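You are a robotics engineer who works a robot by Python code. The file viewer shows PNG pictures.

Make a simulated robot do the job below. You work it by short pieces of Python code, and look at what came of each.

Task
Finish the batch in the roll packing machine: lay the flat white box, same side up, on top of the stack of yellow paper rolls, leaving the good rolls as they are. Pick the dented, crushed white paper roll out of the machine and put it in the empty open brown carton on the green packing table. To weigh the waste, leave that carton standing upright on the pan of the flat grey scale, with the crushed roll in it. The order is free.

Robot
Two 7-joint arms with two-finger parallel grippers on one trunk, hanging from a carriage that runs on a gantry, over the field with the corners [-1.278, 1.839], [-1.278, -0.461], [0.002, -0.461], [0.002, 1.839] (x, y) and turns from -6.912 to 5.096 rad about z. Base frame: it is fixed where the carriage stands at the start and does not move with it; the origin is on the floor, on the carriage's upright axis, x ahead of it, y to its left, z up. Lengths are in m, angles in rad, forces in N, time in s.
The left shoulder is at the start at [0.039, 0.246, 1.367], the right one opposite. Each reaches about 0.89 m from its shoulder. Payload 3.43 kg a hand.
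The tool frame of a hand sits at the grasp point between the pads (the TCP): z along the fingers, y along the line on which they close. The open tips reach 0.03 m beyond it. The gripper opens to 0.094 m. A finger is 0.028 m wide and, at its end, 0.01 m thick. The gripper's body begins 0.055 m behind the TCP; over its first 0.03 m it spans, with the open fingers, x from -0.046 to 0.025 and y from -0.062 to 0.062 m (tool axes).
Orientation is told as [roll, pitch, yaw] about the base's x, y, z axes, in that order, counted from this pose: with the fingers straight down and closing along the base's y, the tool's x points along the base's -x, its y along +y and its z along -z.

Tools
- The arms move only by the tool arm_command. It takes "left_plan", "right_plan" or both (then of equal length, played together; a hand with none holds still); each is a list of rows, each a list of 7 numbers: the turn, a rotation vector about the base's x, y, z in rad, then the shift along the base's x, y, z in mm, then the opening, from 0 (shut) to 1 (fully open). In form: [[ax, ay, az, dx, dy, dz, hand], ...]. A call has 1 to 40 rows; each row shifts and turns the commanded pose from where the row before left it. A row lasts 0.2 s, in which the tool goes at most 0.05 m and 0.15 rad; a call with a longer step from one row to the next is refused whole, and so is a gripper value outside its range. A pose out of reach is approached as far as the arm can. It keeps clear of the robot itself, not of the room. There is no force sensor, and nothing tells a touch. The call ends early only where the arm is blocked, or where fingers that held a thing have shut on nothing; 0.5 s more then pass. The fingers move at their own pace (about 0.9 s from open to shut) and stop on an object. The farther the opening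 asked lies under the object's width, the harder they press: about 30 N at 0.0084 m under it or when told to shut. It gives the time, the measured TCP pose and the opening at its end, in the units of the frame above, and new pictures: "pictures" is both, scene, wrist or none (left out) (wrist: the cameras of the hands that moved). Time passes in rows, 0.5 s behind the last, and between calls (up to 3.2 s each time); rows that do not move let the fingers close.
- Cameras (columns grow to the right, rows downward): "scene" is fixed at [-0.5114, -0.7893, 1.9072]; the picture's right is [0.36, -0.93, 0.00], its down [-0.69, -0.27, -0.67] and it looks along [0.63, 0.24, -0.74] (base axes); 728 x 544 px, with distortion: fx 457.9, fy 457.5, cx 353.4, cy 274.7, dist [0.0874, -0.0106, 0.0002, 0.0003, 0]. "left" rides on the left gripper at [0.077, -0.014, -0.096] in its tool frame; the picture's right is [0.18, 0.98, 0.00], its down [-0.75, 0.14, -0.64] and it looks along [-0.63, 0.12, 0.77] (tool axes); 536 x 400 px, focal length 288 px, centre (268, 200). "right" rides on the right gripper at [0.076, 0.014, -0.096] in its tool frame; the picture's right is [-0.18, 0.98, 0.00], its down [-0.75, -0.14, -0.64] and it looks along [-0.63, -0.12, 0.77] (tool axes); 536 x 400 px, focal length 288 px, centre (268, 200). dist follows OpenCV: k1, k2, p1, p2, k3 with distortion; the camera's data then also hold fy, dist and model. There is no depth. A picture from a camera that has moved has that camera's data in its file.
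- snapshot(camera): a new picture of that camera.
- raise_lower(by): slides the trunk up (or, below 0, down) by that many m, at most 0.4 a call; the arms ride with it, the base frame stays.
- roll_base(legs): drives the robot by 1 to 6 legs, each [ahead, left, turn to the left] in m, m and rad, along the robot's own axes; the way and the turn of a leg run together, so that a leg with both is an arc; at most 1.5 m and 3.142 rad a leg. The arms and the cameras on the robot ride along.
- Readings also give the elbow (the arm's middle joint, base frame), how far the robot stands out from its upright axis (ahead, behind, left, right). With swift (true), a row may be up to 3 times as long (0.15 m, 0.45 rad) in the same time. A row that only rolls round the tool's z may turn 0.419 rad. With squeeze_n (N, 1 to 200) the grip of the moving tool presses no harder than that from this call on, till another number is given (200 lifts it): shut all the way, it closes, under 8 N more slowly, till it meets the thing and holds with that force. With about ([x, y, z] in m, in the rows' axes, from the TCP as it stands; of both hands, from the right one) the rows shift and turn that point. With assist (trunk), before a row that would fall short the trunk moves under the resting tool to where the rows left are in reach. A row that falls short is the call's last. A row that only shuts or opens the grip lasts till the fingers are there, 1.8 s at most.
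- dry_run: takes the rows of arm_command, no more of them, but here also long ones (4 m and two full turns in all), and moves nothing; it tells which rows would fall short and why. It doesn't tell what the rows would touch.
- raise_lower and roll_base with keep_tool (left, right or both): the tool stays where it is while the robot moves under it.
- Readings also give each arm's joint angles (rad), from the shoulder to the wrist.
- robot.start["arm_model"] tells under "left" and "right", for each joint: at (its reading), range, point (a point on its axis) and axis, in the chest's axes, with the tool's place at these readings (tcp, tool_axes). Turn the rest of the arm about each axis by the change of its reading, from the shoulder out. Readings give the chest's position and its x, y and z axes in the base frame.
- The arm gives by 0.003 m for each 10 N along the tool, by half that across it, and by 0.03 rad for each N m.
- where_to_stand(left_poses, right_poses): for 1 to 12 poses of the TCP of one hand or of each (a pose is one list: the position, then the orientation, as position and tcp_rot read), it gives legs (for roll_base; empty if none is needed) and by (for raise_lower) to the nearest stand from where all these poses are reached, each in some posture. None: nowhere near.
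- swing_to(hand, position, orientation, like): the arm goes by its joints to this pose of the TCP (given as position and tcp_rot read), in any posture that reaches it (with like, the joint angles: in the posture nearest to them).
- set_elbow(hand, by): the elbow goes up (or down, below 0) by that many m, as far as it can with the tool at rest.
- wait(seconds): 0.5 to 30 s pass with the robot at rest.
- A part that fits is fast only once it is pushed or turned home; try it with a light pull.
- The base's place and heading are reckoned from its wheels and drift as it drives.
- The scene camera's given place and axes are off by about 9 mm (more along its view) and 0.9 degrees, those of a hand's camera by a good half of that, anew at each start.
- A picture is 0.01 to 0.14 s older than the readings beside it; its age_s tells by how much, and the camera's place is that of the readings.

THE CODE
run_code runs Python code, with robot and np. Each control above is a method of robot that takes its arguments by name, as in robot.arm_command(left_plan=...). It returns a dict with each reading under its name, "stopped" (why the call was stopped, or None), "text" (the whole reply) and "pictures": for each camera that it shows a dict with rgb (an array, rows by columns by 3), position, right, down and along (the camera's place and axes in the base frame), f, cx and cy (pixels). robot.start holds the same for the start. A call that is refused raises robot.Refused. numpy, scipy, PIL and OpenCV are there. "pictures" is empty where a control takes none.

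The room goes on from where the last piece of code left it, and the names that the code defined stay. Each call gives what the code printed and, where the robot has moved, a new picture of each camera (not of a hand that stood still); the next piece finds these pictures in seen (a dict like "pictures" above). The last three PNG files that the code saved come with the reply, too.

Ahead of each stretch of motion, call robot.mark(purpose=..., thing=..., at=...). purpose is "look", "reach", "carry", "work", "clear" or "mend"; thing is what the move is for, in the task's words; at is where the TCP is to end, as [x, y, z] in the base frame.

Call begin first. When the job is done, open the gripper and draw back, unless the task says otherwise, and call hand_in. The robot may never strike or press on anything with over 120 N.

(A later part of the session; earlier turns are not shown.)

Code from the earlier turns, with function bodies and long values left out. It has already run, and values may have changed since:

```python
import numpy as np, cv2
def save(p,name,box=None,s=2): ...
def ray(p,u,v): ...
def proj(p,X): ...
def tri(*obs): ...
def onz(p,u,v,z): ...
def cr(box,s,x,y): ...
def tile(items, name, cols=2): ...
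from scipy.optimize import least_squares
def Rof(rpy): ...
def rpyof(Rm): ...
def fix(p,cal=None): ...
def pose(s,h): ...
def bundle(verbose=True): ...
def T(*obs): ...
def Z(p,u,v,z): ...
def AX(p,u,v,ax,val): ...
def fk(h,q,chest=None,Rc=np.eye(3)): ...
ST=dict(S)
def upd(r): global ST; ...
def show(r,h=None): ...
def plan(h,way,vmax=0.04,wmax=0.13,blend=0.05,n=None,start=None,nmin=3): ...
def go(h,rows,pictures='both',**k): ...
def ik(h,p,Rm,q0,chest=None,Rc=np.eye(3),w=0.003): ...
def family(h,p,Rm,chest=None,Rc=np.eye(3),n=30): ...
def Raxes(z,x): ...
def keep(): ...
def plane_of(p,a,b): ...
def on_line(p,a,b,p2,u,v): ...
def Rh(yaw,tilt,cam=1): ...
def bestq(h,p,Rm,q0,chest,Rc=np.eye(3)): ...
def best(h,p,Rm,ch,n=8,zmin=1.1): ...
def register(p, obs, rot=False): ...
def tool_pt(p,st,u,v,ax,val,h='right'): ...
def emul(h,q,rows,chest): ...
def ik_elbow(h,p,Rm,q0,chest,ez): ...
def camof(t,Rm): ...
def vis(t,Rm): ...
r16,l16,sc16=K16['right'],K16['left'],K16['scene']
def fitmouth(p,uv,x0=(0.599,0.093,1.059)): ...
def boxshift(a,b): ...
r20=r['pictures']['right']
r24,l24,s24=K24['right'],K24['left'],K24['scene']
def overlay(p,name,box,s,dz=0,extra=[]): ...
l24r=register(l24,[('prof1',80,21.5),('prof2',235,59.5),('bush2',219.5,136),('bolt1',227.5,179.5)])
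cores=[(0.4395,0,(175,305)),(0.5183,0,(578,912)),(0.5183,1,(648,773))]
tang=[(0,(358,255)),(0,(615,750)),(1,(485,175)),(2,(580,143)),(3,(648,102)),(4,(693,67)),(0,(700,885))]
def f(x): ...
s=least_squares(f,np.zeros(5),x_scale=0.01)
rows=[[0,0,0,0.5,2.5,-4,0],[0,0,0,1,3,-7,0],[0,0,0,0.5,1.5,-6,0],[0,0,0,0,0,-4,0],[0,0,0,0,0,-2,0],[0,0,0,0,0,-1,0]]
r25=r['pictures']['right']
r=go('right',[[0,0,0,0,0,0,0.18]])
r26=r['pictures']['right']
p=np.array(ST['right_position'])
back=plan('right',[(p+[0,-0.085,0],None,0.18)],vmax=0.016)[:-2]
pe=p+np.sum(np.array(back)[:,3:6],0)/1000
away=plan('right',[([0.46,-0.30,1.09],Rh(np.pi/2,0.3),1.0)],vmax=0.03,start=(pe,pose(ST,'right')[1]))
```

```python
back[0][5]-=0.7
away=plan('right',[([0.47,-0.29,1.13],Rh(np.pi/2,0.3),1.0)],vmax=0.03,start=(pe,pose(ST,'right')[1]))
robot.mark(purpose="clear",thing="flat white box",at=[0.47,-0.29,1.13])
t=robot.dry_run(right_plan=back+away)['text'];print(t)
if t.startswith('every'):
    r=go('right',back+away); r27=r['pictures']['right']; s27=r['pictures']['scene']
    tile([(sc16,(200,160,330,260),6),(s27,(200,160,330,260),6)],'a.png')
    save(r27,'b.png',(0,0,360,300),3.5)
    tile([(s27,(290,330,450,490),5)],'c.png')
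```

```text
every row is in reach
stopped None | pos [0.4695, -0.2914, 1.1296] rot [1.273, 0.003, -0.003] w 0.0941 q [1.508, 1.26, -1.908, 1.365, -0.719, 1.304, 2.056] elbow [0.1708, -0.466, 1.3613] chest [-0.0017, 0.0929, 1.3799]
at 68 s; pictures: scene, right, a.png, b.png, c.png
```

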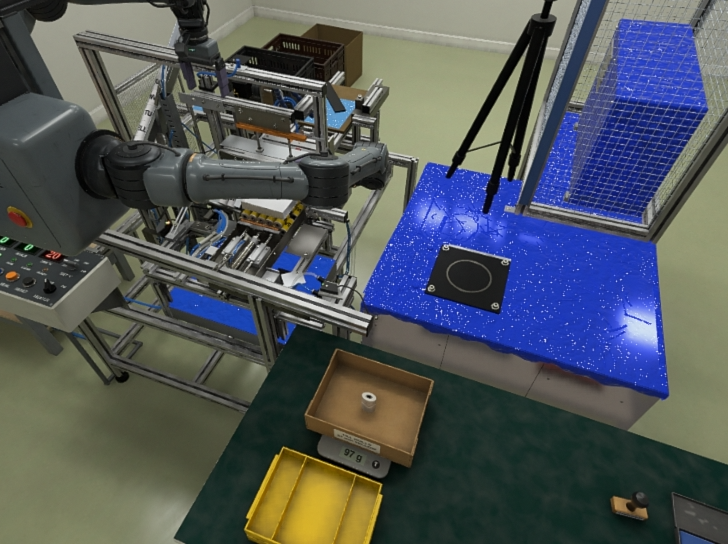

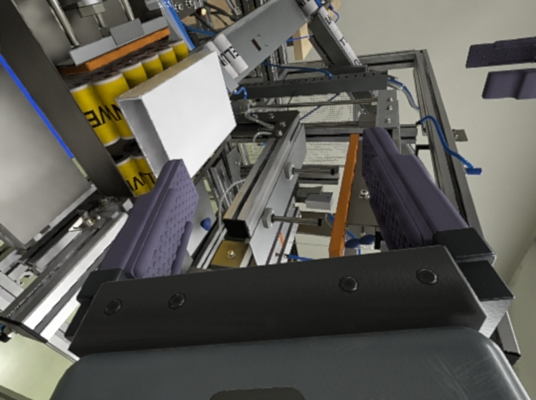

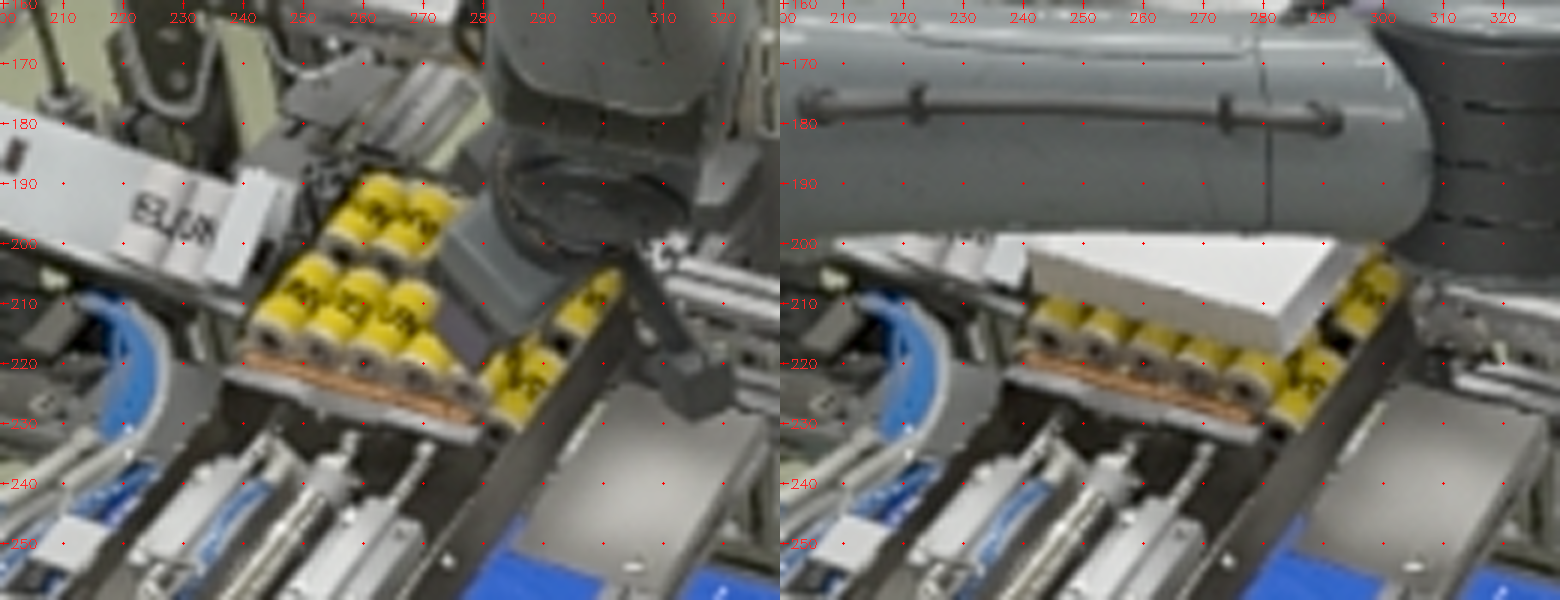

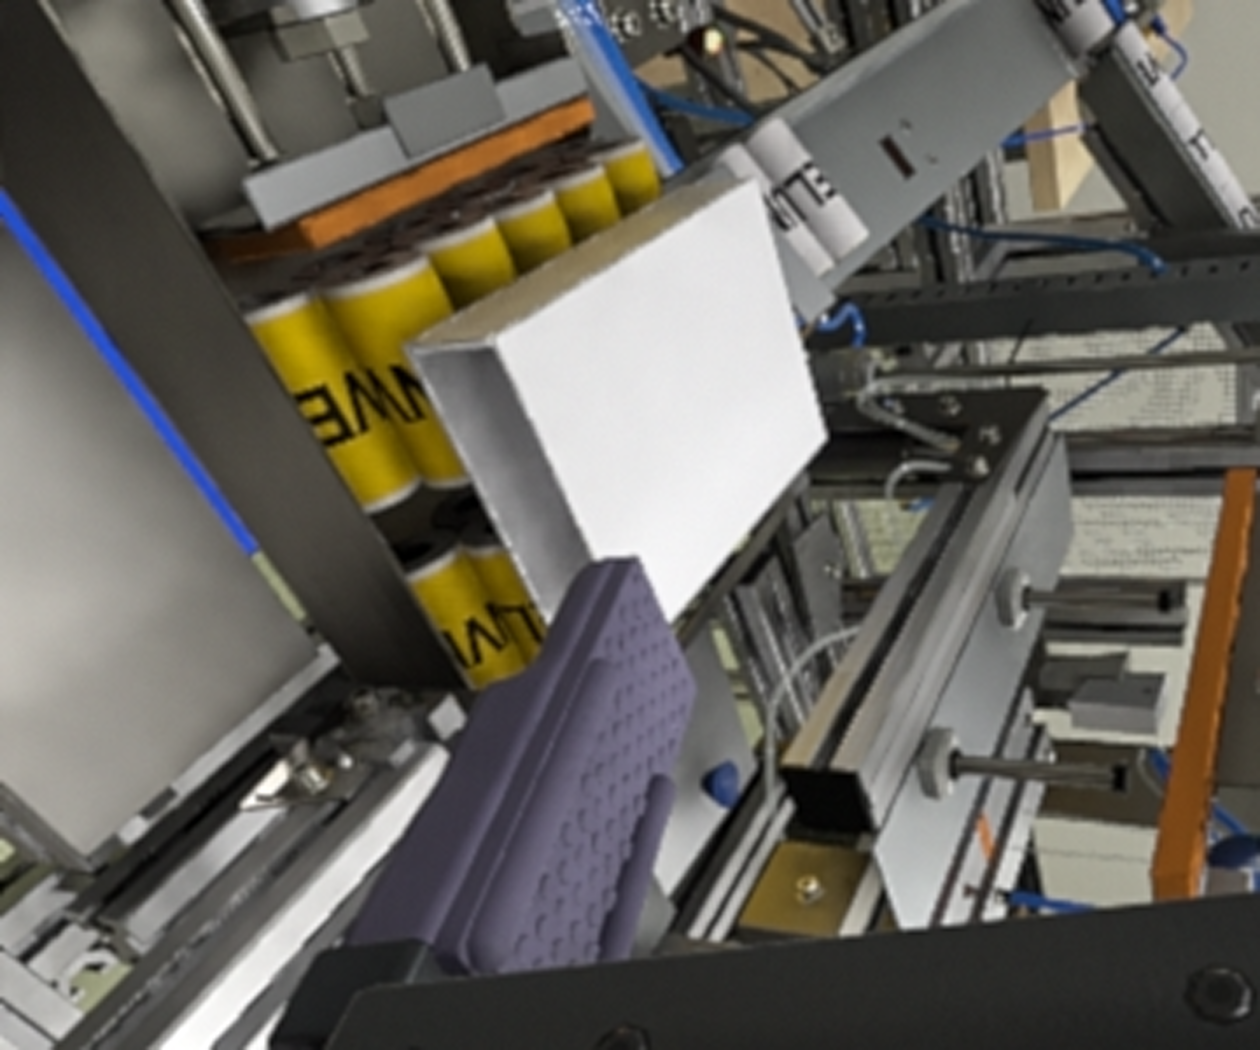

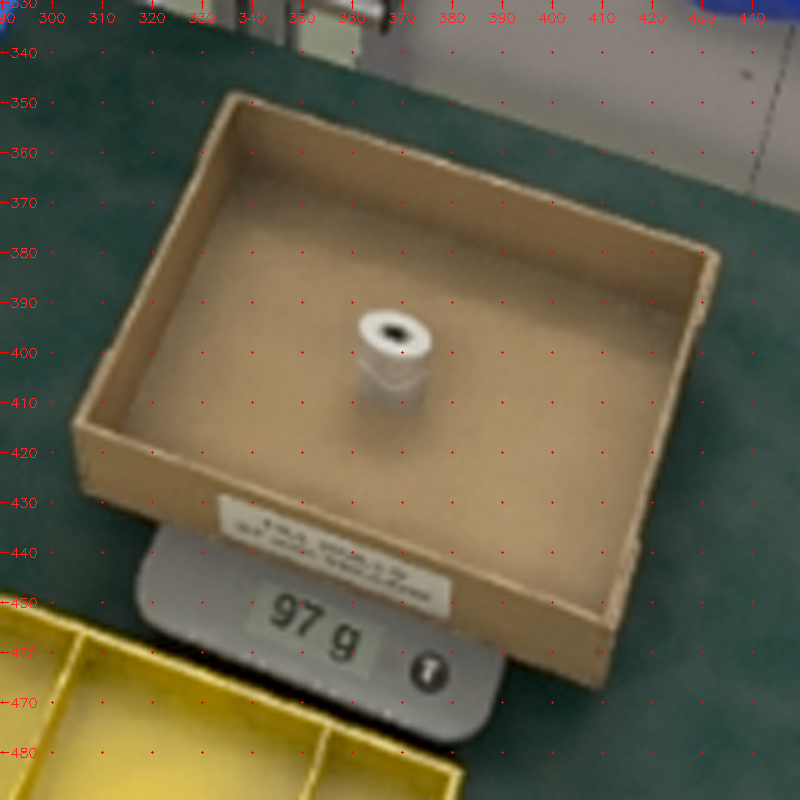

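Request:
hand_in()

```text
Handed in.
```

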